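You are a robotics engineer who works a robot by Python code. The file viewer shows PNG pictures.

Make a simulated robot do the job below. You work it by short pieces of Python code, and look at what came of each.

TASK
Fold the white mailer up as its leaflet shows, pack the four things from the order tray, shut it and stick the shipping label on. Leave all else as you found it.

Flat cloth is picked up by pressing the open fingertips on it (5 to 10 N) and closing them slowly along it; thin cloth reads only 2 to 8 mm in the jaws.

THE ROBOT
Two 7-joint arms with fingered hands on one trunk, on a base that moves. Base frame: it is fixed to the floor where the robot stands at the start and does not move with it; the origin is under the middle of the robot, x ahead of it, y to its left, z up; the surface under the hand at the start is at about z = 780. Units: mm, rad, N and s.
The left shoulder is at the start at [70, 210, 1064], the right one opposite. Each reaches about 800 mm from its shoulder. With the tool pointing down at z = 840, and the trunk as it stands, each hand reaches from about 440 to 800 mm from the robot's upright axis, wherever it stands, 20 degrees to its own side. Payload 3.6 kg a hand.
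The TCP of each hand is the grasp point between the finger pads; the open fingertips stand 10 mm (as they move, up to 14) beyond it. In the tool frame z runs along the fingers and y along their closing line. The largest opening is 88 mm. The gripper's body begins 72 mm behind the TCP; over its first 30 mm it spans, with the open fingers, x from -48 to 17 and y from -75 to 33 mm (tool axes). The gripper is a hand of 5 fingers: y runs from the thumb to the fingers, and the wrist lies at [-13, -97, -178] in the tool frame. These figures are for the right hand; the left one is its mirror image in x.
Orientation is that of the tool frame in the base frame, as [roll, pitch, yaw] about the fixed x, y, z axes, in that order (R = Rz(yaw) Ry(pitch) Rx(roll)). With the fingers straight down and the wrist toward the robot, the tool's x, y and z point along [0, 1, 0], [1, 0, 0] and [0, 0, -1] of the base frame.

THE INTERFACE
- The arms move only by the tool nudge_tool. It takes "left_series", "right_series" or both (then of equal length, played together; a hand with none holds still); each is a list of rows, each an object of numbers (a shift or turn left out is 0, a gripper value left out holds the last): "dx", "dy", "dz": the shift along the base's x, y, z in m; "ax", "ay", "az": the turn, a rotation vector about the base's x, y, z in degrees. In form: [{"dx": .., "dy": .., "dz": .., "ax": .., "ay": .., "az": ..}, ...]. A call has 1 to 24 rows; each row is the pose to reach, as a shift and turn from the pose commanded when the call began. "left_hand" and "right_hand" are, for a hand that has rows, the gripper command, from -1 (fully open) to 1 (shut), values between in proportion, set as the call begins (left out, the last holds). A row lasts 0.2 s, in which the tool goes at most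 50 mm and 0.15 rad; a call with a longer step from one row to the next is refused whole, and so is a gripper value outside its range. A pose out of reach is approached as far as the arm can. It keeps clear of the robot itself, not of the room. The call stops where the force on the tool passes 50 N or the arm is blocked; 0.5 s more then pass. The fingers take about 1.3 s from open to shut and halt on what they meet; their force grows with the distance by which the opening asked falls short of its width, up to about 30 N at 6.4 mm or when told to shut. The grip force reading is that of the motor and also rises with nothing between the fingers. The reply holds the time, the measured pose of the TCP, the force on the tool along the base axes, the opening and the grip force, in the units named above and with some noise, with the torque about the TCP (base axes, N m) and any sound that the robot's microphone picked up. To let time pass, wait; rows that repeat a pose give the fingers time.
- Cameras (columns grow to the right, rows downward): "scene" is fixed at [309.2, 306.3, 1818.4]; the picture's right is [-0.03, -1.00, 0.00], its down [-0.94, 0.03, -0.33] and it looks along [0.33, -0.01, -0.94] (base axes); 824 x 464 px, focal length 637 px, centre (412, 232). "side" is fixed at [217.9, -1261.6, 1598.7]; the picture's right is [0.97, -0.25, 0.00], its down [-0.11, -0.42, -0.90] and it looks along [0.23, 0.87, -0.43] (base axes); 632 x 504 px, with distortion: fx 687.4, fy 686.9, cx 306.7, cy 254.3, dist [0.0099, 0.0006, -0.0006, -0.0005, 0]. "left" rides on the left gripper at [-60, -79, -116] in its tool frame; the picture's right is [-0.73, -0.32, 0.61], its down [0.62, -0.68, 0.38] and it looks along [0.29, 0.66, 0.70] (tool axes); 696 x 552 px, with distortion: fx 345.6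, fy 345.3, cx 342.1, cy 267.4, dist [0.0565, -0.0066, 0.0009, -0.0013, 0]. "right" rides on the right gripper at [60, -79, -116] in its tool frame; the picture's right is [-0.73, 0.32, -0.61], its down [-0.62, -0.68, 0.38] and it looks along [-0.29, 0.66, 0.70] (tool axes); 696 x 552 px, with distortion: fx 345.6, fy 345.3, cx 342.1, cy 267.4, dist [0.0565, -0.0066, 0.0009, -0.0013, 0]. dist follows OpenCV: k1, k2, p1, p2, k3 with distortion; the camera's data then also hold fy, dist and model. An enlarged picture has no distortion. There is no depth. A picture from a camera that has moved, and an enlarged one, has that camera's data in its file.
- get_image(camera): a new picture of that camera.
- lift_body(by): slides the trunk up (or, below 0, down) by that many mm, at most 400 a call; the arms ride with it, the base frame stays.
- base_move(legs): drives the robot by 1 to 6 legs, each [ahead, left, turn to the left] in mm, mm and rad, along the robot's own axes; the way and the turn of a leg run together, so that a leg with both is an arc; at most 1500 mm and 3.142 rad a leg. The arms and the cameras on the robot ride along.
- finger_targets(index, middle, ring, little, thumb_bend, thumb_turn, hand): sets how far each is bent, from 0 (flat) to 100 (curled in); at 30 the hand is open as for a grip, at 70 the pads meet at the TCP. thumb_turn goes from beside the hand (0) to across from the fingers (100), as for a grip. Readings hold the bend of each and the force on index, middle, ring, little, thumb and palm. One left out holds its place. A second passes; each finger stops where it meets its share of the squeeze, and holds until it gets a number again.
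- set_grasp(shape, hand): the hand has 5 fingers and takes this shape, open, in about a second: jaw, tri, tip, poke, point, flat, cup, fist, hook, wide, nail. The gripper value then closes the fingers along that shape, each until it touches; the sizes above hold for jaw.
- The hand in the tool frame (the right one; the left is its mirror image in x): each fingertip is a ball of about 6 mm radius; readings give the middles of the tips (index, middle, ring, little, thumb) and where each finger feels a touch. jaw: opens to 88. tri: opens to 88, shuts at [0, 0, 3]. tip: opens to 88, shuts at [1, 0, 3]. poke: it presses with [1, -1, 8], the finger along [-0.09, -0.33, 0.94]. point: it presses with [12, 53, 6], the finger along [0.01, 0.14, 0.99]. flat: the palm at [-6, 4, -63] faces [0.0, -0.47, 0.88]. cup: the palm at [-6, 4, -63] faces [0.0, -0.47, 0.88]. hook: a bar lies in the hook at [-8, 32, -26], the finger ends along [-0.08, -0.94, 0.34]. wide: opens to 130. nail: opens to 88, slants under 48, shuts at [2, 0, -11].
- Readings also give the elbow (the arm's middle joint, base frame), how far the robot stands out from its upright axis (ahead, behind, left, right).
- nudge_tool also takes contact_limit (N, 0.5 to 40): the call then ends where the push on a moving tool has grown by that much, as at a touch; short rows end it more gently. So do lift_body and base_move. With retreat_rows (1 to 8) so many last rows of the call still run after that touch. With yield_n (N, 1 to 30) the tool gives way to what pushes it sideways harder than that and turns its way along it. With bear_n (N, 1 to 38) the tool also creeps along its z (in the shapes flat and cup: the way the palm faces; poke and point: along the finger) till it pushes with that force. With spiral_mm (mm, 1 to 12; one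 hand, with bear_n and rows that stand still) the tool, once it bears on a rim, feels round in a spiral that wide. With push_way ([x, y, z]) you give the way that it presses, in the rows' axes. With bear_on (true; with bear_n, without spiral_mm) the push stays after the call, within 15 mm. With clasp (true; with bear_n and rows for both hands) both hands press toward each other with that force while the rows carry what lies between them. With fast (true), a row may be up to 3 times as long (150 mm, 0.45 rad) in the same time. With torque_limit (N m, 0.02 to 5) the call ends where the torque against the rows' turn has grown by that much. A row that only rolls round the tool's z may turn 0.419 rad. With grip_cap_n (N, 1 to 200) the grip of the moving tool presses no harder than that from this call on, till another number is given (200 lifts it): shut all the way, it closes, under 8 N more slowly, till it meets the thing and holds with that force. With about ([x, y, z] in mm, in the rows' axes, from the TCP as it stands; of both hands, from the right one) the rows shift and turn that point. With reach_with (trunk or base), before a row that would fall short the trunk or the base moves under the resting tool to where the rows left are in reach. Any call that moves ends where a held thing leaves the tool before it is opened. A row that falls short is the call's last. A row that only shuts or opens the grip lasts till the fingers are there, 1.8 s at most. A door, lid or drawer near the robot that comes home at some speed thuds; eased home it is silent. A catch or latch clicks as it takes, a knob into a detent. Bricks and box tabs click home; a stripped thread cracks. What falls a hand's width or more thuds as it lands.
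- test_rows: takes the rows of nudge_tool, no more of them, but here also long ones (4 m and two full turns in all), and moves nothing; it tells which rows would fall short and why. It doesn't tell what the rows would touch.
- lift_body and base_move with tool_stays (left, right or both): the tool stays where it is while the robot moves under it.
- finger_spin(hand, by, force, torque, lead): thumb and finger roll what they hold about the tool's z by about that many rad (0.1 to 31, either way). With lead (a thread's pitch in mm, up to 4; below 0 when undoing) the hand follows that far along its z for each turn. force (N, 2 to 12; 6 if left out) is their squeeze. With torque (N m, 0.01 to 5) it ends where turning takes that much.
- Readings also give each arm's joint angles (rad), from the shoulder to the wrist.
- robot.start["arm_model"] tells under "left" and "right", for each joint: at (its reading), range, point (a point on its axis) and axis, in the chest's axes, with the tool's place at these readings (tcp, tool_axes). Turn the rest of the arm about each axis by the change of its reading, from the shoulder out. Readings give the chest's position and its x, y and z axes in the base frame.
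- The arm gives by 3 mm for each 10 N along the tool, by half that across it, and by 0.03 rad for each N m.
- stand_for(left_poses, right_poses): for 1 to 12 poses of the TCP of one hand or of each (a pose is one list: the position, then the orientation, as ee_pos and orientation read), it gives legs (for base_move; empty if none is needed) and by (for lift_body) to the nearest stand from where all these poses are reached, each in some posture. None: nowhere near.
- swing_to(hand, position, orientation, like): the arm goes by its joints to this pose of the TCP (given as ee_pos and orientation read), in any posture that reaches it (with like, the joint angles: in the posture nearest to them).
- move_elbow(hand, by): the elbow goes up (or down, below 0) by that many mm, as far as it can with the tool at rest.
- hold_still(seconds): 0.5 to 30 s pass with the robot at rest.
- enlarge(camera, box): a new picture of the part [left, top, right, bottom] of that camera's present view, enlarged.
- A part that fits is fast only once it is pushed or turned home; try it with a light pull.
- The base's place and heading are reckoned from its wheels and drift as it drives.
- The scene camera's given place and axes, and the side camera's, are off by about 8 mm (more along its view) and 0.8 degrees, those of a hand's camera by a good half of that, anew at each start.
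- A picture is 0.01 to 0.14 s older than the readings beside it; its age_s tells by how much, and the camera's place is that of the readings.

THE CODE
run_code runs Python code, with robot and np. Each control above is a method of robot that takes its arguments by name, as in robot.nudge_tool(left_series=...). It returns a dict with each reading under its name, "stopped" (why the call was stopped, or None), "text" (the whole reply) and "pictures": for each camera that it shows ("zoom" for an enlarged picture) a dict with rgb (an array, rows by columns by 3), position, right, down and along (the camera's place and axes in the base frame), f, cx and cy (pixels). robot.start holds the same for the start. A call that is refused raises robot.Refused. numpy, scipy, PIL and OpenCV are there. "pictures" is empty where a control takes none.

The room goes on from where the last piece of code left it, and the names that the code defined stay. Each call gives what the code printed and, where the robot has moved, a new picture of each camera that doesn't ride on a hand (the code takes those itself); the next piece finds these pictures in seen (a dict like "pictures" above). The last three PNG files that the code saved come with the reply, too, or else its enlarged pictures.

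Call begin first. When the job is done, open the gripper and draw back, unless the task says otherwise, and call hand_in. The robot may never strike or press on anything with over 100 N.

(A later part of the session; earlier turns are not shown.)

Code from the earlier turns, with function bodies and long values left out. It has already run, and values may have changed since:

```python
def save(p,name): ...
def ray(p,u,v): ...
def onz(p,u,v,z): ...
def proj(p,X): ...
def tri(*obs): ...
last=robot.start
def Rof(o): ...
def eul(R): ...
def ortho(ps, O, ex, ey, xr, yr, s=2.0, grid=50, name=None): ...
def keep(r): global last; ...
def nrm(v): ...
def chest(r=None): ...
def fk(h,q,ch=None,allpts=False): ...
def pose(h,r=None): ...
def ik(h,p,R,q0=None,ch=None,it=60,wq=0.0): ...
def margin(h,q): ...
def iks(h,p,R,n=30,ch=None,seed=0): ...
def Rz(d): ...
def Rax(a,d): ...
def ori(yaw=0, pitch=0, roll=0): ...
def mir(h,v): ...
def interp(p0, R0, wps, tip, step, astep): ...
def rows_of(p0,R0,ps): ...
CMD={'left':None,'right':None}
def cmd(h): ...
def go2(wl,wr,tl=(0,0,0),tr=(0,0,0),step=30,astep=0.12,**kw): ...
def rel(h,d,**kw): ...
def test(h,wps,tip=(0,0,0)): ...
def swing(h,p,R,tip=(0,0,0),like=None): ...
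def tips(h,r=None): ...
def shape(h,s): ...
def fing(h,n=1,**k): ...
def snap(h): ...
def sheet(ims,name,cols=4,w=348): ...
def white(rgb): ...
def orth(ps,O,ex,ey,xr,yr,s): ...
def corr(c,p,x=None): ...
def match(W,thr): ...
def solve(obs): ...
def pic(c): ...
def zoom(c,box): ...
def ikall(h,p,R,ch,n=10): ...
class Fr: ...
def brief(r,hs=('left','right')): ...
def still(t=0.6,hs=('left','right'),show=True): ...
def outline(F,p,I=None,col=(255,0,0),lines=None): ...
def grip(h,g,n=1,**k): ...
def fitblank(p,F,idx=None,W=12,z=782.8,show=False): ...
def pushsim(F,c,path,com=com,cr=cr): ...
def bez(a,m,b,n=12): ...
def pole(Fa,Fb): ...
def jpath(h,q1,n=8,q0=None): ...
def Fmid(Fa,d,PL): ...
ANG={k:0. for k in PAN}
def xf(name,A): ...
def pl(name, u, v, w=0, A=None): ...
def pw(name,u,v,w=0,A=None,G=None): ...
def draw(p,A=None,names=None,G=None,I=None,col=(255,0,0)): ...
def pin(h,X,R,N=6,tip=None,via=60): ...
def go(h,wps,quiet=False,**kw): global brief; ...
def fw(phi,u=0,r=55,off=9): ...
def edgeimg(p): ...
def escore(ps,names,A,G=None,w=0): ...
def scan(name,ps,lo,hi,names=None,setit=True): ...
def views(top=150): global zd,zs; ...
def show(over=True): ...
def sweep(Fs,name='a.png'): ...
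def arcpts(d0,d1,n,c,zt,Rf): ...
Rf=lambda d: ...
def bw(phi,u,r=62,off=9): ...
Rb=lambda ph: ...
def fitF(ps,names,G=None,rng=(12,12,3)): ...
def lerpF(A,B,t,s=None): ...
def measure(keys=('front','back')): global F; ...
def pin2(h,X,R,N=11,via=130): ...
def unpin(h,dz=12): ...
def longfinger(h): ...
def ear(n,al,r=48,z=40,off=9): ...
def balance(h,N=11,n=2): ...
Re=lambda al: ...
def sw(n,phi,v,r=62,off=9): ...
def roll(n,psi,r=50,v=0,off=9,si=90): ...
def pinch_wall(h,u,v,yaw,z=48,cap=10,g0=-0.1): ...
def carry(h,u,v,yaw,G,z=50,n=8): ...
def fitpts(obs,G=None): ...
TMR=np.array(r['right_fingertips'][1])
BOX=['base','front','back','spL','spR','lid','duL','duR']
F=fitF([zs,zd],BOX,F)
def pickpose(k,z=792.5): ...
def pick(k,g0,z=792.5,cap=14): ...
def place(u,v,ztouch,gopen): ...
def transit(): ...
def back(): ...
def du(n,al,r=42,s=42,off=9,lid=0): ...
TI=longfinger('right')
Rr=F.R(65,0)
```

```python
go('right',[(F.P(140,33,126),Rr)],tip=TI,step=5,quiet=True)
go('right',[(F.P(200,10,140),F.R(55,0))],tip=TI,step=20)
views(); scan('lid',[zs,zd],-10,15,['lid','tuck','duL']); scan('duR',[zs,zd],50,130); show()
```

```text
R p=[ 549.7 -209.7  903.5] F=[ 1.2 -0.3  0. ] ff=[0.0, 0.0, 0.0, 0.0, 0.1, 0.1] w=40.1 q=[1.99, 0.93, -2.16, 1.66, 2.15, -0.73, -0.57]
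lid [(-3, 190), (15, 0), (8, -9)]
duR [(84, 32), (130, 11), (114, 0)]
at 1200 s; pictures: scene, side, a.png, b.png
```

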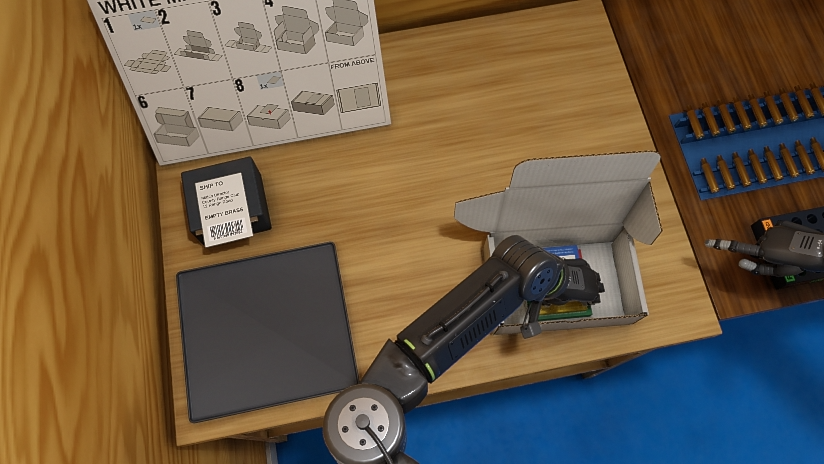

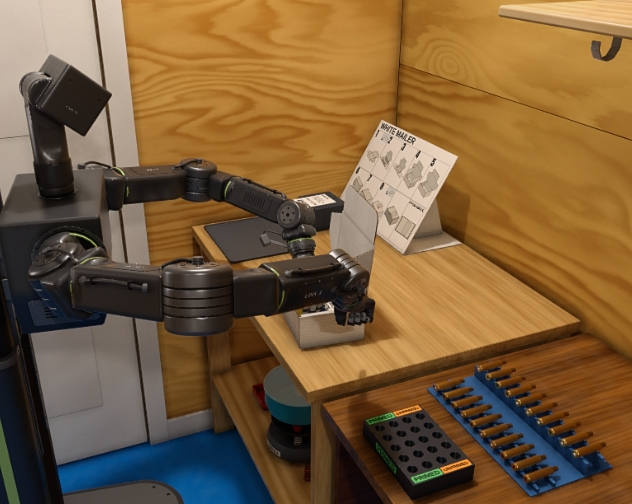

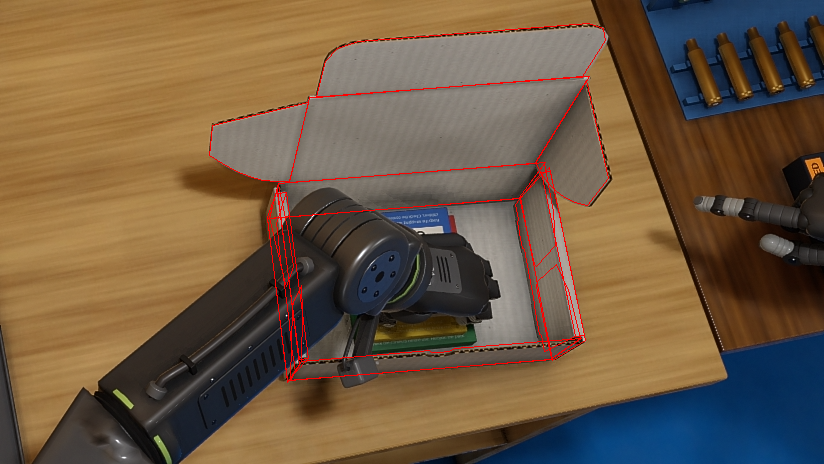

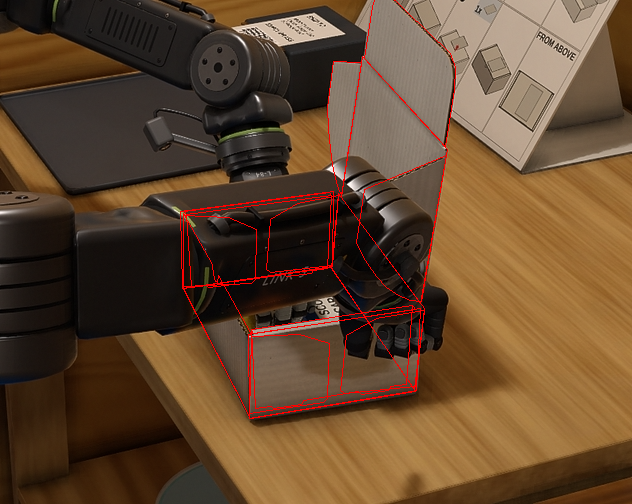

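```python
unpin('left',15); go('left',[(F.P(-5,-36,130),F.R(-90,0))],step=15,quiet=True)
go('left',[(F.P(-120,-50,140),F.R(-75,0)),(F.P(-290,-30,130),F.R(-55,0))],step=25,quiet=True)
TIL=longfinger('left')
go('right',[(F.P(200,-60,150),F.R(55,0))],tip=TI,step=20,quiet=True)
shape('right','jaw'); shape('right','jaw'); r=grip('right',-0.1,n=2); CMD['left']=CMD['right']=None
go('right',[(F.P(100,-55,140),F.R(70,0))],step=25,quiet=True)
pin2('right',F.P(0,-33,33),F.R(75,0),N=8,via=100)
print(F.L(tips('right')[0]),F.L(tips('right')[4]))
Rl=F.R(-65,0)
go('left',[(F.P(-250,60,130),F.R(-60,0)),(F.P(-215,112,122),Rl)],tip=TIL,step=25)
views(); show()
```

```text
[[-9.8, 80.3, -20.2], [8.0, -5.9, -48.2], [21.7, -8.0, -53.0], [30.8, -8.2, -56.3], [-15.2, 25.3, -22.3]]
R p=[529.6  61.1 822. ] F=[-0.1 -0.6  7.1] ff=[2.0, 4.9, 0.0, 0.0, 1.4, 0.0] w=47.8 q=[1.65, 0.29, -1.97, 1.44, 1.96, -0.59, -0.41]
[-30.4 -30.   36.5] [ 30.1 -42.5  37.1]
L p=[635.2 358.7 886.1] F=[-0.3  0.3 -0.1] ff=[0.0, 0.1, 0.1, 0.1, 0.1, 0.1] w=39.2 q=[1.46, 0.77, -1.39, 0.72, 2.05, -1.33, -1.22]
at 1227 s; pictures: scene, side, a.png, b.png
```

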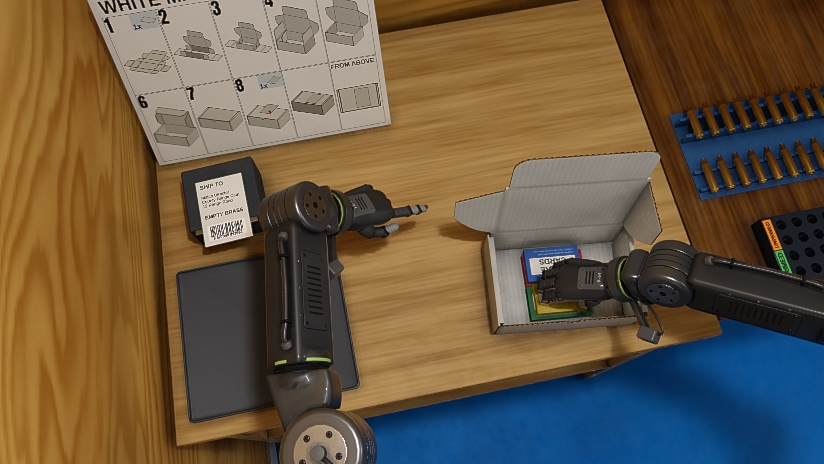

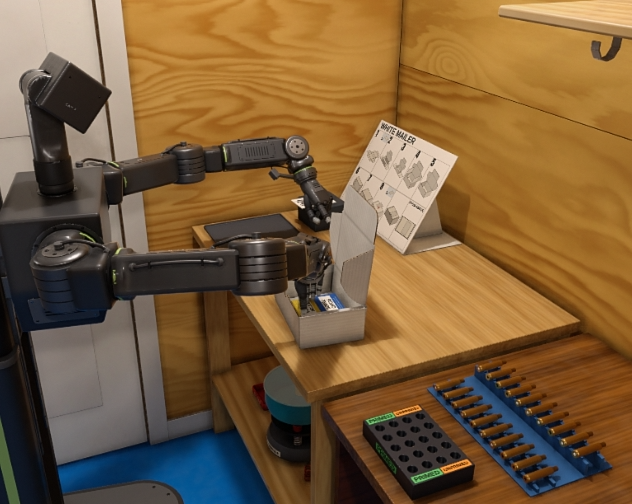

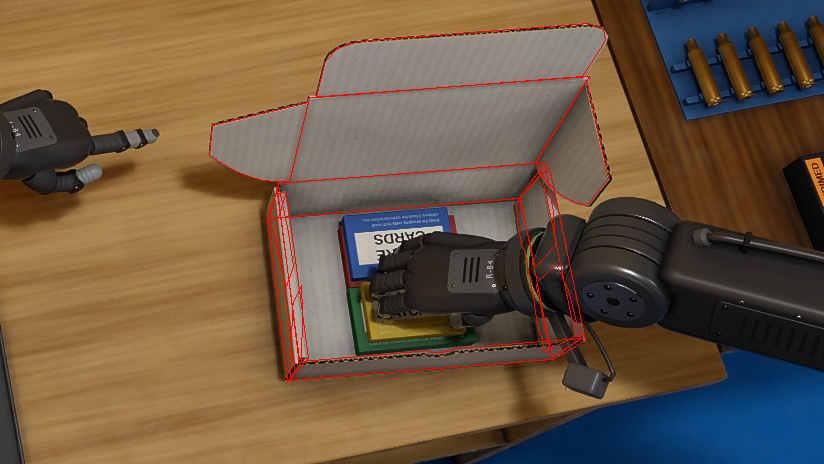

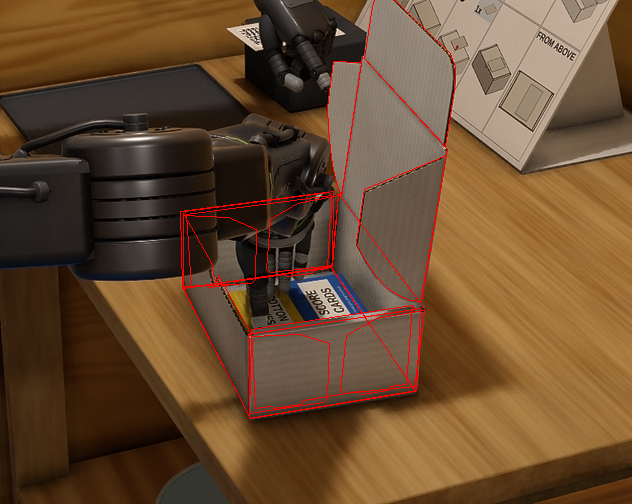

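```python
go('left',[(F.P(-150,108,122),Rl)],tip=TIL,step=10,quiet=True)
for al,ld in ((10,0),(25,3),(40,6),(55,7),(70,8),(85,5)):
    go('left',[(du('duL',al,r=46,s=46,lid=ld),Rl)],tip=TIL,step=5,quiet=True); print(al,F.L(tips('left')[0]),last['left_fingertips'][0],last['left_finger forces'][0])
go('left',[(F.P(-104,32,125),Rl)],tip=TIL,step=4); print(F.L(tips('left')[0]),last['left_fingertips'][0])
views(); scan('lid',[zs,zd],-10,15,['lid','tuck','duR']); scan('duL',[zs,zd],50,130); show()
```

```text
10 [-145.5   81.5  129.8] [-10.5, 84.4, -24.6] 0.9
25 [-151.    68.1  121.5] [-7.1, 77.2, -16.2] 1.0
40 [-140.6   63.7  133. ] [-1.0, 86.2, -29.4] 1.2
55 [-142.6   48.3  121.5] [-3.2, 78.5, -18.8] 2.7
70 [-128.8   40.4  122.8] [-5.3, 82.1, -22.1] 3.9
85 [-113.6   37.   129.7] [-5.6, 84.4, -26.5] 3.1
L p=[560.2 244.8 889.7] F=[ 0.1  2.1 -0.5] ff=[2.3, 0.1, 0.0, 0.0, 0.0, 0.0] w=42.3 q=[1.44, 1.01, -1.45, 1.54, 1.88, -1.04, -0.66]
[-102.6   33.8  130.4] [-8.6, 83.5, -23.3]
lid [(6, 105), (-7, 26)]
duL [(96, 22), (72, 8), (64, 6)]
at 1240 s; pictures: scene, side, a.png, b.png
```

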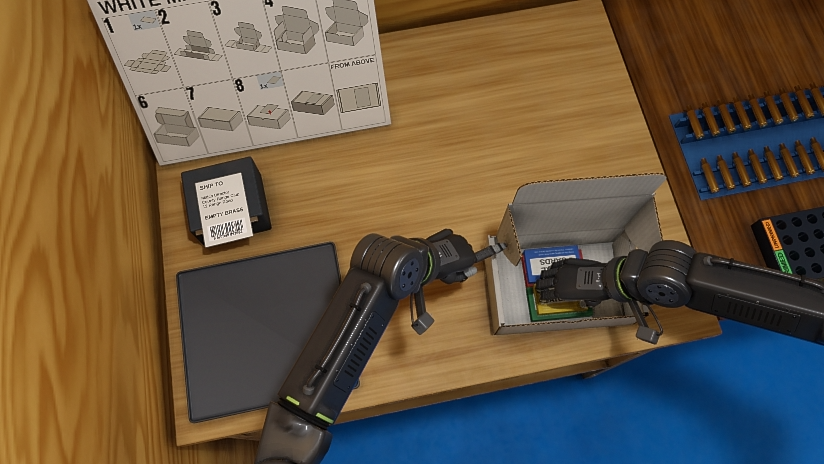

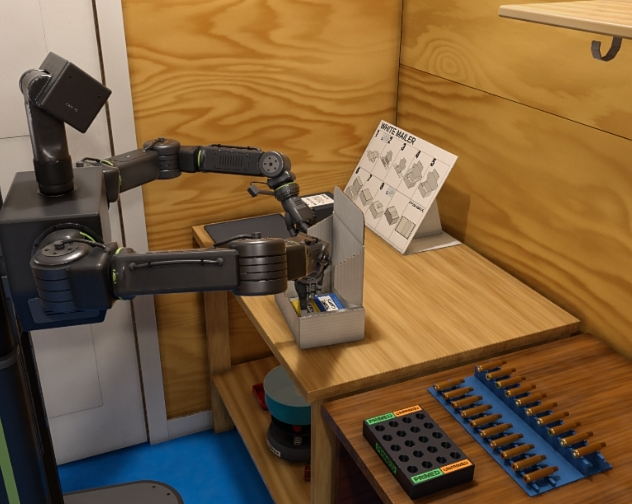

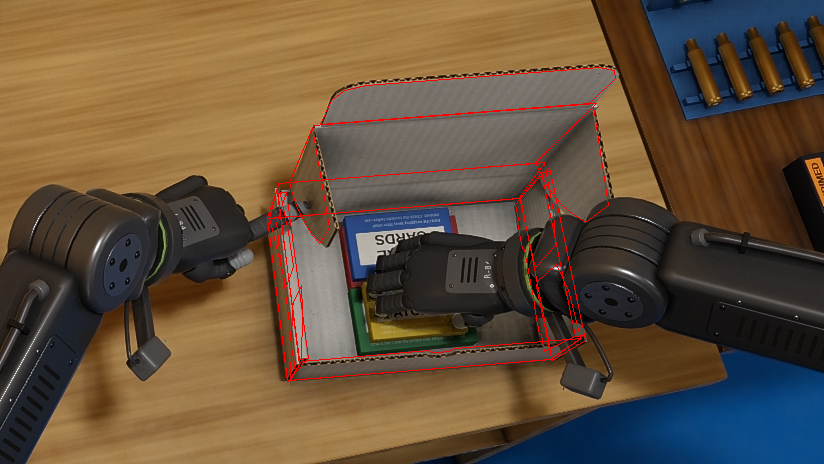

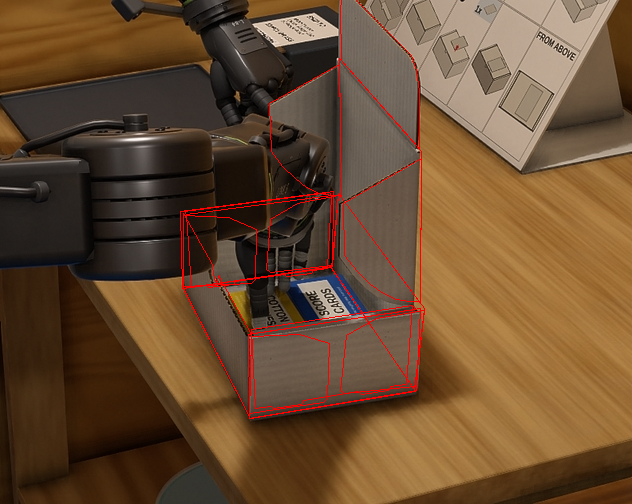

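```python
go('left',[(F.P(-89,35,126),Rl)],tip=TIL,step=3); print(F.L(tips('left')[0]),last['left_fingertips'][0])
views(); scan('lid',[zs,zd],-10,15,['lid','tuck','duR']); scan('duL',[zs,zd],80,135)
go('left',[(F.P(-140,33,126),Rl)],tip=TIL,step=5,quiet=True)
go('left',[(F.P(-200,0,140),F.R(-55,0))],tip=TIL,step=20)
views(); scan('lid',[zs,zd],-10,15,['lid','tuck']); scan('duL',[zs,zd],50,130); scan('duR',[zs,zd],50,130); show()
```

```text
L p=[563.5 228.6 889.2] F=[-1.1  1.2 -1. ] ff=[1.6, 0.1, 0.1, 0.0, 0.0, 0.1] w=43.7 q=[1.45, 0.98, -1.45, 1.54, 1.86, -1.04, -0.62]
[-84.7  37.4 131.6] [-7.9, 85.4, -25.1]
lid [(0, 146)]
duL [(121, 33), (80, 2), (91, 1)]
L p=[510.6 330.8 901.7] F=[-0.8  0.8  0.4] ff=[0.0, 0.1, 0.1, 0.0, 0.0, 0.0] w=40.1 q=[1.4, 1.3, -1.38, 1.7, 1.88, -1.05, -0.61]
lid [(-4, 155), (6, 0)]
duL [(69, 45), (77, 29), (53, 15)]
duR [(83, 60), (127, 6), (51, -4)]
at 1246 s; pictures: scene, side, a.png, b.png
```

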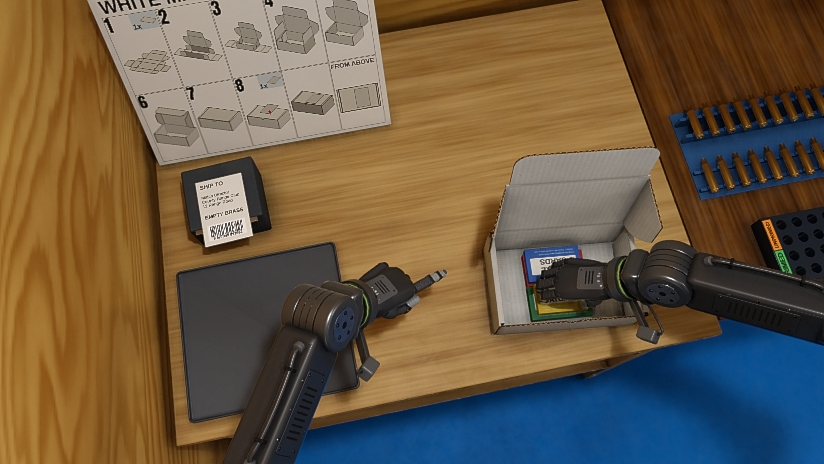

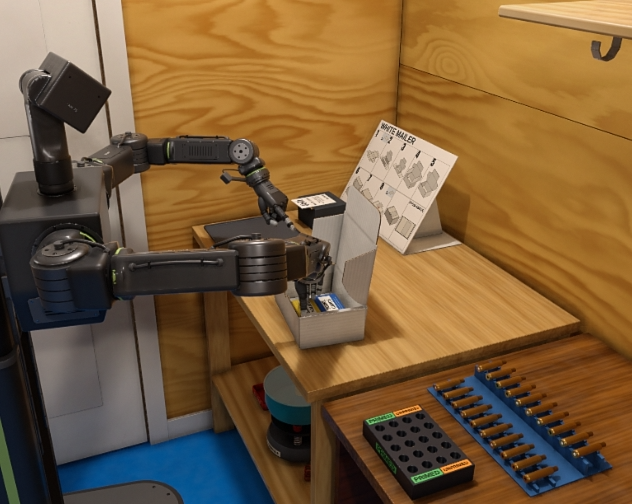

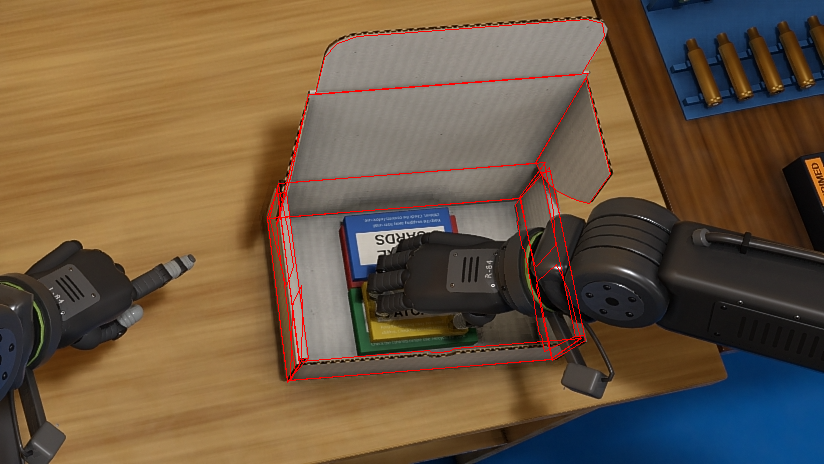

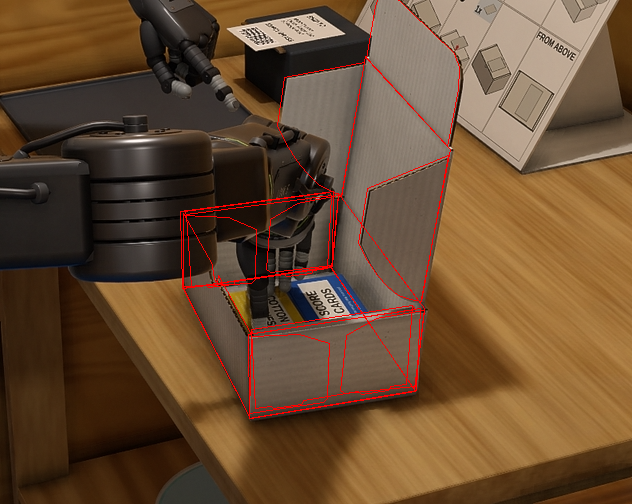

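```python
unpin('right',15); go('right',[(F.P(0,-40,130),F.R(70,0))],step=15,quiet=True)
go('right',[(F.P(120,-70,140),F.R(60,0)),(F.P(270,-40,125),F.R(60,0))],step=25,quiet=True)
TI=longfinger('right'); CMD['right']=None
go2([(F.P(-150,38,126),Rl)],[(F.P(150,38,126),Rr)],TIL,TI,step=20)
go2([(F.P(-112,38,126),Rl)],[(F.P(112,38,126),Rr)],TIL,TI,step=6)
go2([(F.P(-97,38,126),Rl)],[(F.P(87,39,126),Rr)],TIL,TI,step=3)
print(F.L(tips('left')[0]),F.L(tips('right')[0]))
views(); F=fitF([zs,zd],BOX,F); scan('lid',[zs,zd],-20,15,['lid','tuck']); scan('duL',[zs,zd],50,135); scan('duR',[zs,zd],50,140); show()
```

```text
[[10.5, 80.7, -20.2], [-7.7, -5.8, -48.5], [-20.4, -8.1, -51.9], [-31.2, -8.0, -55.5], [14.8, 25.9, -23.1]]
L p=[563.7 288.2 888.7] F=[-0.3 -1.3  0. ] ff=[0.0, 0.0, 0.1, 0.0, 0.1, 0.0] w=40.1 q=[1.39, 1.05, -1.36, 1.44, 1.92, -1.12, -0.8]
R p=[ 588.1 -164.6  887.5] F=[ 0.  -0.8 -0.7] ff=[0.1, 0.0, 0.0, 0.0, 0.0, 0.0] w=40.1 q=[1.75, 0.76, -1.93, 1.41, 2.18, -0.85, -0.78]
L p=[565.9 251.5 889.8] F=[ 0.5  0.8 -0.6] ff=[0.7, 0.0, 0.1, 0.0, 0.0, 0.0] w=41.2 q=[1.39, 1.0, -1.37, 1.5, 1.87, -1.09, -0.69]
R p=[ 587.1 -125.7  888.6] F=[ 0.8 -0.9  0. ] ff=[0.7, 0.0, 0.0, 0.0, 0.0, 0.0] w=44.2 q=[1.76, 0.68, -1.93, 1.44, 2.14, -0.81, -0.67]
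L p=[567.3 236.9 889.1] F=[0.2 1.6 0.2] ff=[0.8, 0.1, 0.1, 0.0, 0.0, 0.0] w=33.7 q=[1.39, 0.98, -1.37, 1.51, 1.84, -1.07, -0.65]
R p=[ 587.8 -100.3  888.7] F=[ 0.5  0.6 -0.9] ff=[0.8, 0.1, 0.1, 0.0, 0.1, 0.0] w=33.7 q=[1.77, 0.62, -1.95, 1.43, 2.14, -0.77, -0.63]
[-100.9   33.3  119.2] [ 89.5  31.8 119.9]
Fr(568.5,63.0,4.50)
lid [(-3, 131), (6, 5), (13, 4)]
duL [(100, 43), (78, 4), (70, 4)]
duR [(102, 18), (131, 18), (125, 7)]
at 1263 s; pictures: scene, side, a.png, b.png
```

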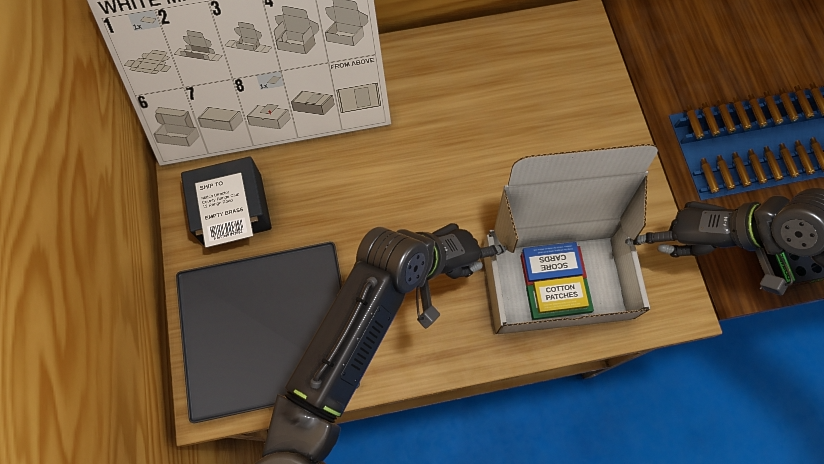

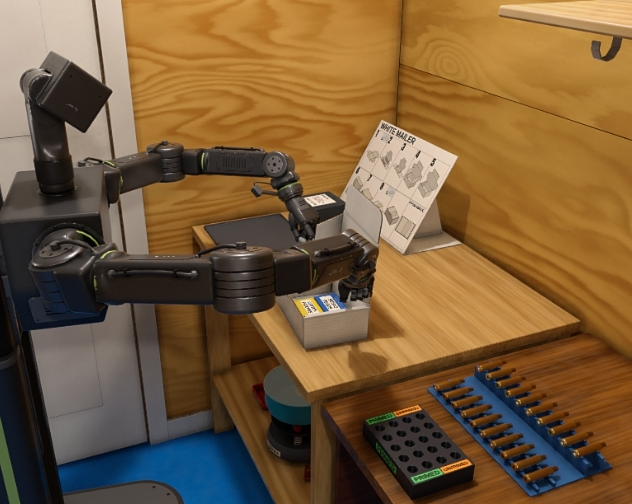

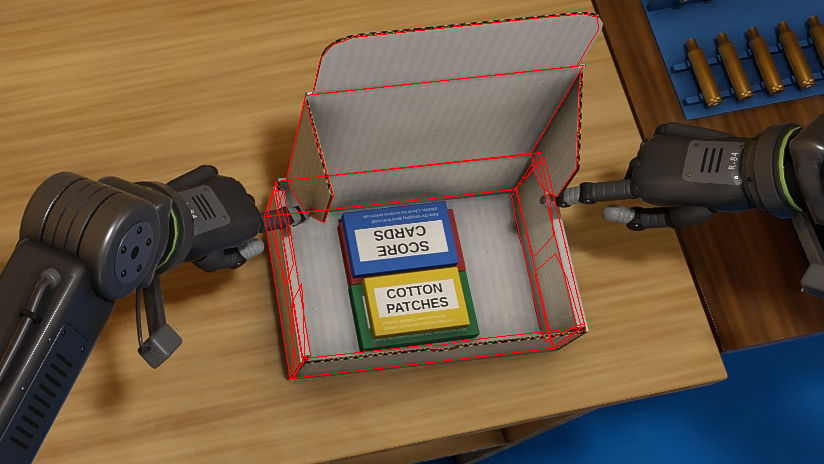

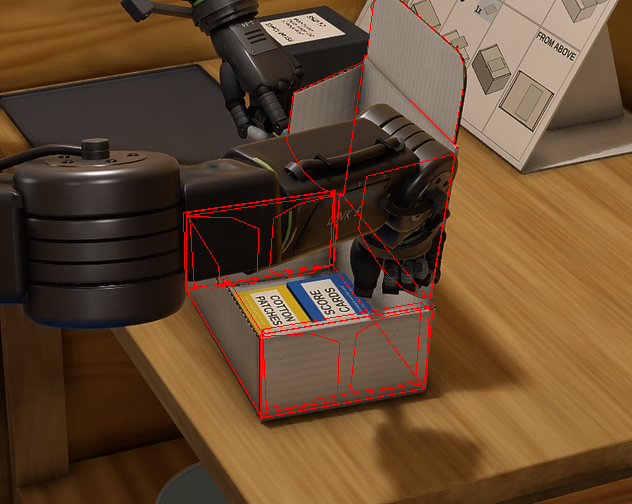

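```python
go2([(F.P(-145,30,124),Rl)],[(F.P(145,30,124),Rr)],TIL,TI,step=5)
go('left',[(F.P(-200,-40,160),F.R(-60,0))],tip=TIL,step=20,quiet=True)
views(); F=fitF([zs,zd],BOX,F); scan('lid',[zs,zd],-20,15,['lid','tuck']); scan('duL',[zs,zd],50,100); scan('duR',[zs,zd],50,100)
shape('left','jaw'); shape('left','jaw'); r=grip('left',-0.1,n=2); CMD['left']=None
go('left',[(F.P(-100,-60,140),F.R(-70,0))],step=25,quiet=True)
pin2('left',F.P(0,-34,33),F.R(-75,0),N=8,via=100)
Rr=F.R(70,0)
go('right',[(F.P(125,36,130),Rr)],tip=TI,step=8,quiet=True)
go('right',[(F.P(100,36,130),Rr),(F.P(86,40,130),Rr)],tip=TI,step=3); print(F.L(tips('right')[0]),last['right_fingertips'][0])
views(); scan('lid',[zs,zd],-20,15,['lid','tuck']); scan('duR',[zs],90,140); show()
```

```text
L p=[558.5 284.3 888.3] F=[-0.1 -0.7 -0.7] ff=[0.1, 0.1, 0.1, 0.0, 0.0, 0.0] w=39.7 q=[1.36, 1.06, -1.33, 1.48, 1.9, -1.12, -0.77]
R p=[ 590.1 -156.9  887.7] F=[ 1.2 -0.4  0.4] ff=[0.0, 0.0, 0.0, 0.0, 0.0, 0.0] w=40.4 q=[1.76, 0.73, -1.94, 1.4, 2.19, -0.84, -0.77]
Fr(577.0,59.0,7.88)
lid [(-4, 137), (10, 3), (-20, -22)]
duL [(82, 38), (67, 2), (60, -3)]
duR [(80, 35), (67, 2), (51, -2)]
L p=[544.1  56.1 823.1] F=[-0.3 -0.   7.5] ff=[3.5, 1.8, 0.1, 0.0, 2.9, 0.1] w=48.7 q=[1.25, 0.64, -1.39, 1.61, 1.48, -0.94, -0.28]
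R p=[ 623.4 -101.6  891.5] F=[-0.7 -1.8 -0.5] ff=[2.0, 0.1, 0.1, 0.0, 0.0, 0.0] w=44.7 q=[1.69, 0.49, -1.84, 1.09, 2.29, -1.0, -0.99]
[ 82.6  44.6 135.3] [8.4, 85.0, -26.6]
lid [(-6, 146), (14, -11)]
duR [(124, 14), (137, 9), (97, 1)]
at 1286 s; pictures: scene, side, a.png, b.png
```

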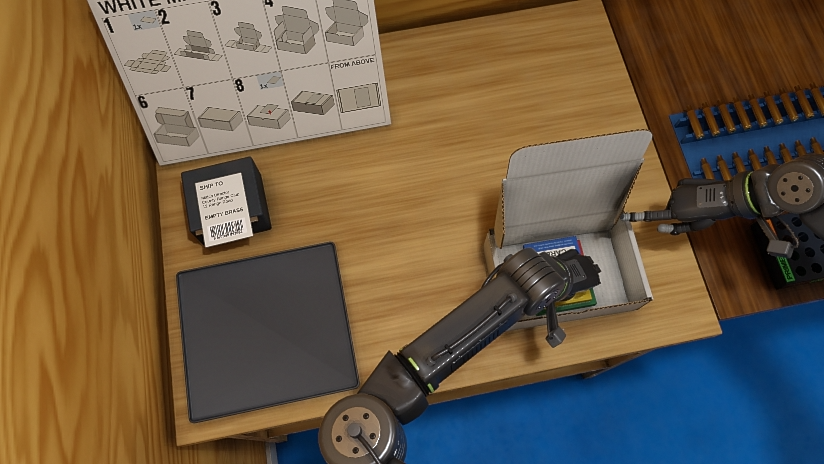

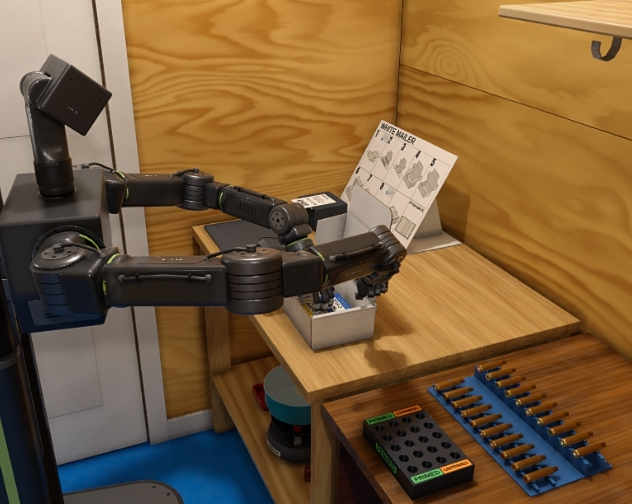

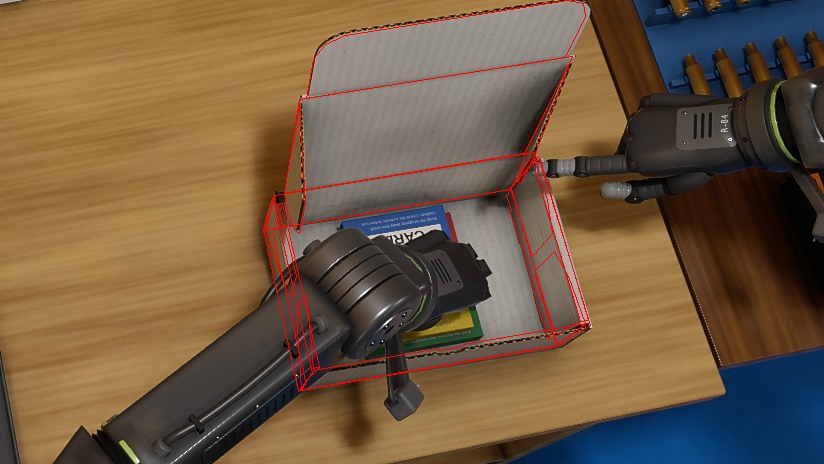

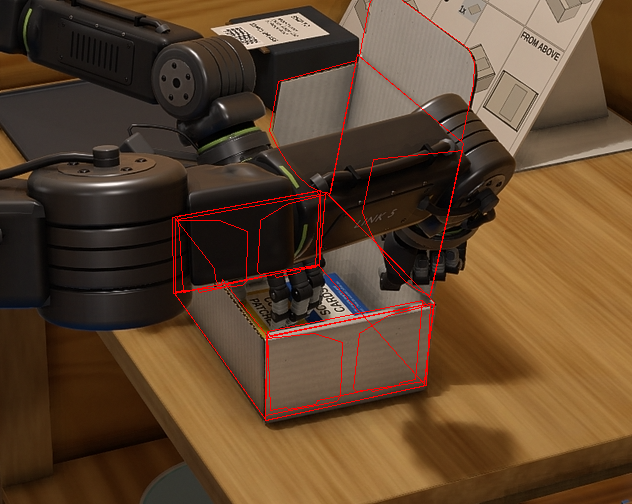

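```python
go('right',[(F.P(100,40,130),Rr),(F.P(125,40,130),Rr)],tip=TI,step=2,quiet=True)
go('right',[(F.P(200,0,150),F.R(55,0))],tip=TI,step=20)
views(); F=fitF([zs,zd],BOX,F); scan('lid',[zs,zd],-20,15,['lid','tuck']); scan('duL',[zs,zd],50,110); scan('duR',[zs,zd],50,110); show()
```

```text
R p=[ 578.3 -214.7  913.4] F=[-0.4 -0.1 -0.2] ff=[0.0, 0.0, 0.1, 0.0, 0.0, 0.0] w=40.0 q=[1.82, 0.89, -1.92, 1.47, 2.15, -0.91, -0.72]
Fr(576.5,58.0,8.12)
lid [(-4, 145), (11, 4)]
duL [(81, 32), (65, 5), (59, 0)]
duR [(92, 40), (104, 2), (110, 0)]
at 1292 s; pictures: scene, side, a.png, b.png
```

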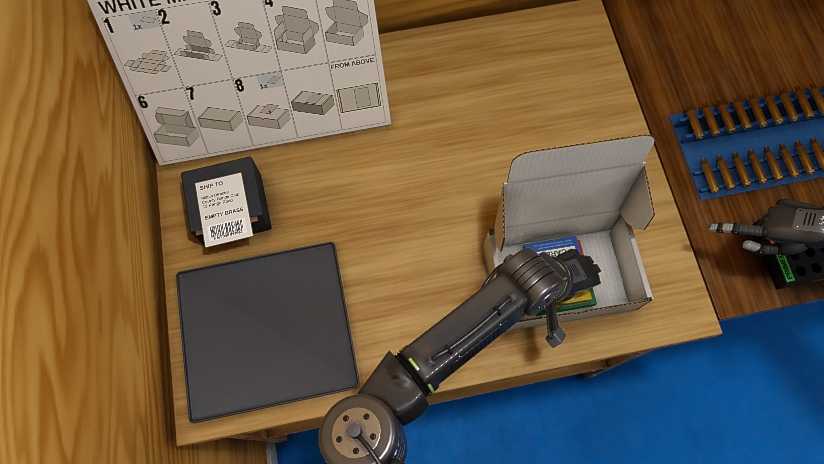

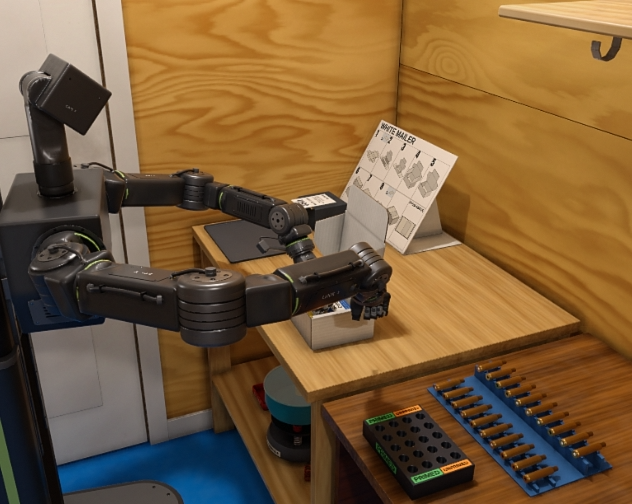

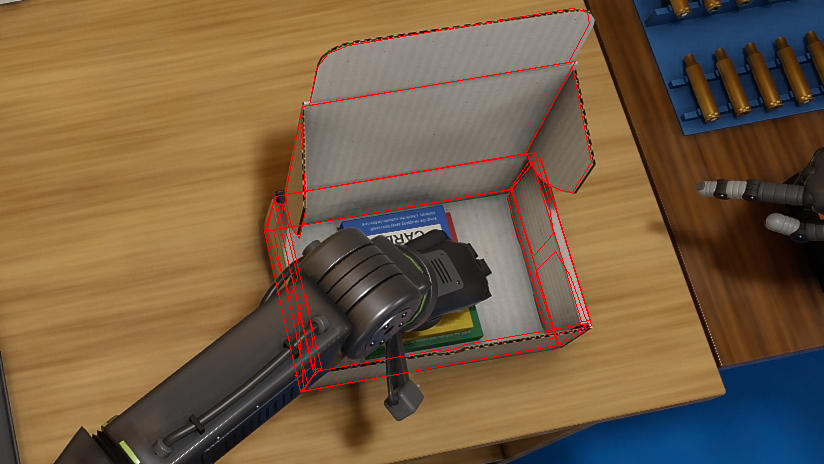

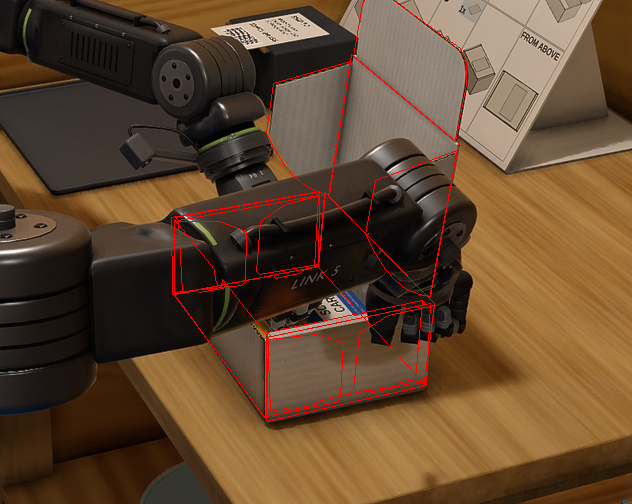

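```python
unpin('left',15); go('left',[(F.P(-5,-45,135),F.R(-72,0))],step=15,quiet=True)
go('left',[(F.P(-140,-70,150),F.R(-55,0))],step=25,quiet=True)
TIL=longfinger('left'); CMD['left']=None
def tk(al,r=58,u=15,off=9,lid=8): return pw('tuck',u,289+r,-off,{'tuck':al,'lid':lid})
SUP=pw('lid',-15,289-22,8,{'lid':8}); print(F.L(SUP),SUP)
c0,C0=chest(); print(c0)
for dz in (0,50,100):
    ch=(c0+[0,0,dz],C0)
    for yaw in (-15,-30,-40):
        R=F.R(yaw,45); q,e,a=ik('left',SUP-R@TIL,R,ch=ch); print('L',dz,yaw,np.round(q,2),round(e,1),round(a,1),margin('left',q).min().round(2))
    for yaw,pit in ((15,0),(30,0),(20,15)):
      for al in (0,105):
        R=F.R(yaw,pit); q,e,a=ik('right',tk(al)-R@TMR,R,ch=ch); print('R',dz,yaw,pit,al,np.round(q,2),round(e,1),round(a,1),margin('right',q).min().round(2))
```

```text
[[-9.6, 80.7, -21.0], [7.8, -5.4, -48.1], [20.6, -10.4, -51.9], [31.2, -9.1, -56.0], [-14.8, 25.6, -22.4]]
[-15.   61.3 194. ] [635.1  81.5 976.8]
[   2.     0.2 1089.3]
L 0 -15 [ 0.8  0.7 -1.1  2.  -0.3 -1.1  1.3] 0.0 0.0 0.33
L 0 -30 [ 0.8  0.8 -1.   2.  -0.1 -0.7  1.1] 0.0 0.0 0.53
L 0 -40 [ 0.7  0.8 -0.9  1.9  0.3 -0.4  0.8] 0.0 0.0 0.62
R 0 15 0 0 [ 2.2  0.1 -2.1  1.3  1.9 -0.9  0.7] 0.0 0.0 0.48
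R 0 15 0 105 [ 2.2  0.2 -2.1  1.7  1.6 -0.8  1.1] 0.0 0.0 0.41
R 0 30 0 0 [ 2.1  0.2 -2.   1.2  2.  -0.9  0.3] 0.0 0.0 0.54
R 0 30 0 105 [ 2.2  0.3 -2.1  1.7  1.8 -0.7  0.7] 0.0 0.0 0.45
R 0 20 15 0 [ 2.3  0.2 -2.2  1.6  1.5 -0.5  1.1] 0.0 0.0 0.37
R 0 20 15 105 [ 2.1  0.4 -2.   1.9  1.  -0.8  1.4] 0.0 0.0 0.53
L 50 -15 [ 0.7  0.7 -1.1  1.9 -0.4 -1.   1.4] 0.0 0.0 0.42
L 50 -30 [ 0.6  0.7 -0.9  1.9 -0.2 -0.6  1.1] 0.0 0.0 0.62
L 50 -40 [ 0.6  0.8 -0.9  1.8  0.2 -0.3  0.8] 0.0 0.0 0.71
R 50 15 0 0 [ 2.2  0.1 -2.1  1.4  1.8 -0.8  0.8] 0.0 0.0 0.42
R 50 15 0 105 [ 2.1  0.2 -2.2  1.7  1.4 -0.7  1.2] 0.0 0.0 0.38
R 50 30 0 0 [ 2.1  0.2 -2.1  1.3  1.9 -0.8  0.4] 0.0 0.0 0.51
R 50 30 0 105 [ 2.1  0.3 -2.2  1.7  1.6 -0.6  0.8] 0.0 0.0 0.37
R 50 20 15 0 [ 2.2  0.2 -2.2  1.6  1.2 -0.5  1.2] 0.0 0.0 0.37
R 50 20 15 105 [ 1.9  0.4 -2.   1.9  0.8 -0.8  1.4] 0.0 0.0 0.56
L 100 -15 [ 0.6  0.6 -1.1  1.8 -0.6 -0.9  1.4] 0.0 0.0 0.53
L 100 -30 [ 0.5  0.7 -0.8  1.8 -0.3 -0.4  1.1] 0.0 0.0 0.73
L 100 -40 [ 0.5  0.7 -0.8  1.7  0.1 -0.2  0.7] 0.0 0.0 0.82
R 100 15 0 0 [ 2.1  0.1 -2.2  1.4  1.7 -0.7  0.9] 0.0 0.0 0.36
R 100 15 0 105 [ 2.   0.2 -2.2  1.7  1.2 -0.7  1.4] 0.0 0.0 0.37
R 100 30 0 0 [ 2.   0.2 -2.1  1.4  1.9 -0.7  0.4] 0.0 0.0 0.44
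R 100 30 0 105 [ 2.   0.3 -2.2  1.7  1.4 -0.5  0.9] 0.0 0.0 0.31
R 100 20 15 0 [ 2.   0.3 -2.1  1.6  1.  -0.6  1.3] 0.0 0.0 0.45
R 100 20 15 105 [ 1.7  0.5 -1.9  1.9  0.6 -0.9  1.4] 0.0 0.0 0.52
at 1302 s; pictures: scene, side
```

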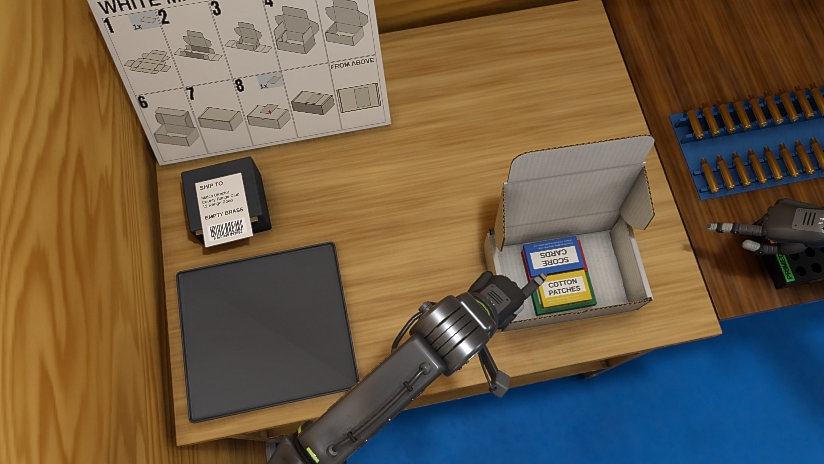

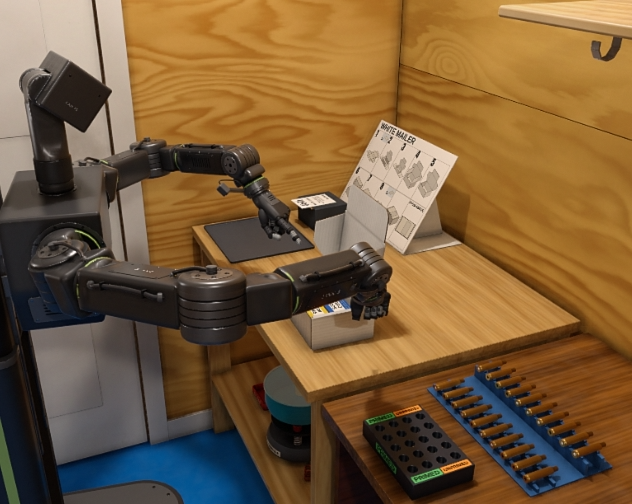

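```python
Rs=F.R(-22,42); Rt=F.R(15,0)
go('left',[(F.P(-55,-40,194),Rs)],tip=TIL,step=20,quiet=True)
go('left',[(SUP,Rs)],tip=TIL,step=12)
shape('right','jaw'); shape('right','jaw'); CMD['right']=None; print(last['right_fingertips'])
go('right',[(F.P(190,20,230),F.R(45,0)),(F.P(170,60,320),F.R(30,0)),(F.P(15,122,320),Rt)],tip=TMR,step=25,quiet=True)
go('right',[(F.P(15,122,272),Rt)],tip=TMR,step=12)
print([F.L(t) for t in tips('right')], F.L(tk(0,lid=-4)))
views(); show()
```

```text
L p=[590.9 103.4 908.9] F=[-0.7  0.1 -0.1] ff=[0.0, 0.0, 0.0, 0.1, 0.0, 0.0] w=40.3 q=[0.92, 0.81, -1.18, 2.06, -0.11, -0.94, 1.29]
[[4.9, 48.9, 3.0], [-9.0, 49.3, 3.8], [-23.3, 50.4, -0.2], [-36.4, 47.8, -15.6], [0.7, -50.4, 1.9]]
R p=[ 649.4   48.7 1058.1] F=[0.5 0.5 1.1] ff=[0.0, 0.0, 0.1, 0.0, 0.1, 0.1] w=86.0 q=[2.11, 0.04, -2.08, 1.0, 1.97, -0.93, 0.51]
[array([  2.3, 116.9, 272.3]), array([ 15.6, 120.8, 271.6]), array([ 29.2, 125.5, 275.6]), array([ 42.4, 126.3, 291.1]), array([ 31.7,  22. , 273.4])] [ 15.  113.8 271.6]
at 1314 s; pictures: scene, side, a.png, b.png
```

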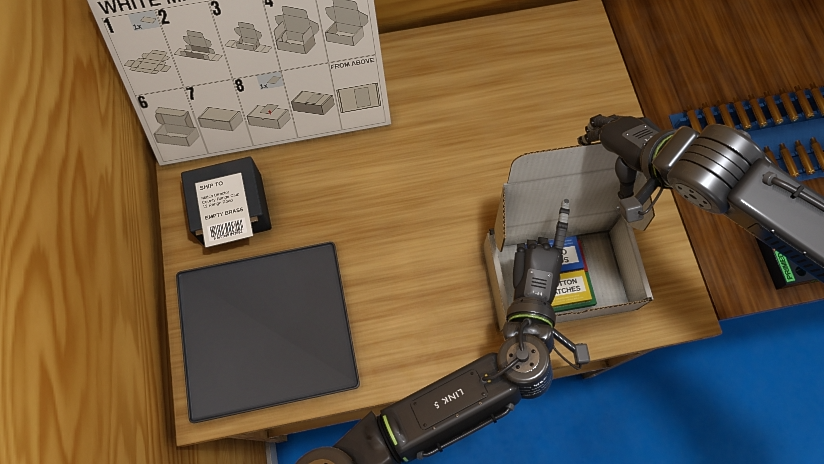

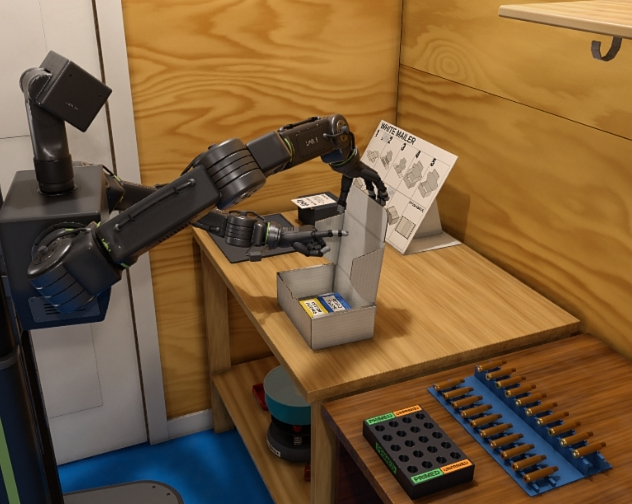

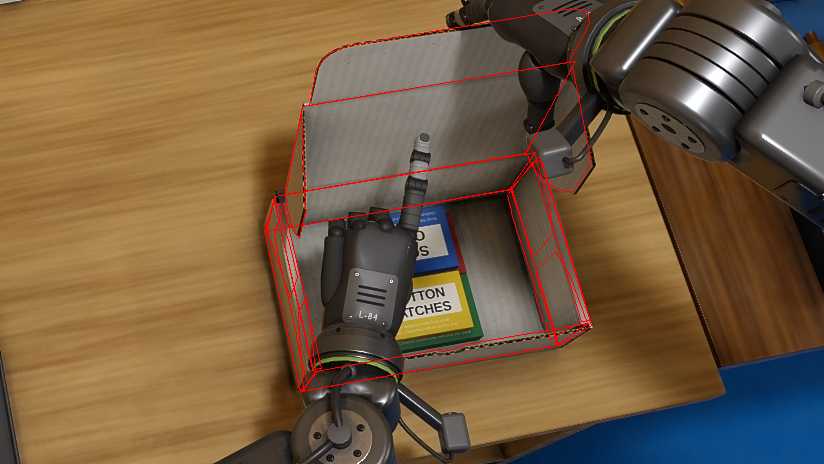

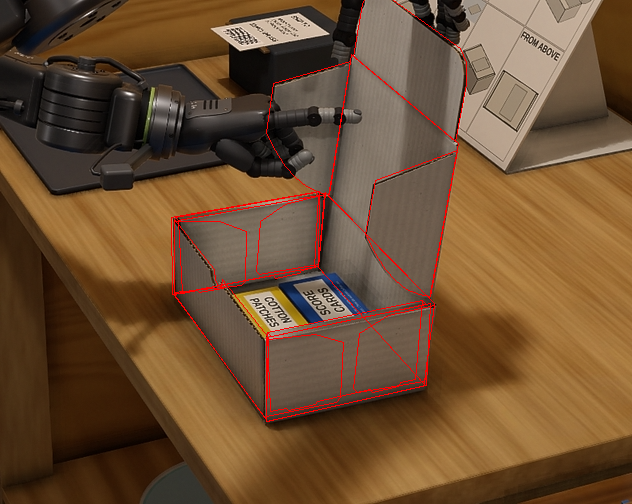

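```python
def tk(al,r=56,u=-3,off=9,lid=8): return pw('tuck',u,289+r,-off,{'tuck':al,'lid':lid})
go('right',[(F.P(-3,118,272),Rt),(tk(0,lid=0),Rt),(tk(0),Rt)],tip=TMR,step=6,quiet=True); print(last['left_finger forces'],last['right_finger forces'])
for al in (20,40,55):
    go('right',[(tk(al-8),Rt),(tk(al),Rt)],tip=TMR,step=4,quiet=True); print(al,last['left_finger forces'],last['right_finger forces'],F.L(tips('left')[0]),F.L(tips('right')[1]))
views(); F=fitF([zs,zd],BOX,F); scan('lid',[zs,zd],-10,25,['lid','duL','duR']); scan('tuck',[zs,zd],0,90); show()
```

```text
[0.2, 0.0, 0.1, 0.0, 0.0, 0.0] [0.5, 0.0, 0.0, 0.0, 0.0, 0.0]
20 [5.0, 0.0, 0.1, 0.0, 0.1, 0.0] [3.7, 0.0, 0.0, 0.0, 0.0, 0.0] [-16.4  59.8 194.3] [ -1.6  52.5 270.4]
40 [5.3, 0.0, 0.1, 0.0, 0.1, 0.0] [4.6, 0.1, 0.0, 0.0, 0.0, 0.0] [-17.2  58.7 203.5] [ -0.9  34.6 262.3]
55 [4.6, 0.0, 0.0, 0.0, 0.0, 0.0] [4.0, 0.1, 0.1, 0.0, 0.0, 0.0] [-15.3  60.4 197.5] [ -1.2  24.8 254. ]
Fr(585.0,53.5,8.88)
lid [(-4, 41), (21, 13), (7, -1)]
tuck [(57, 42), (84, 27), (75, 21)]
at 1321 s; pictures: scene, side, a.png, b.png
```

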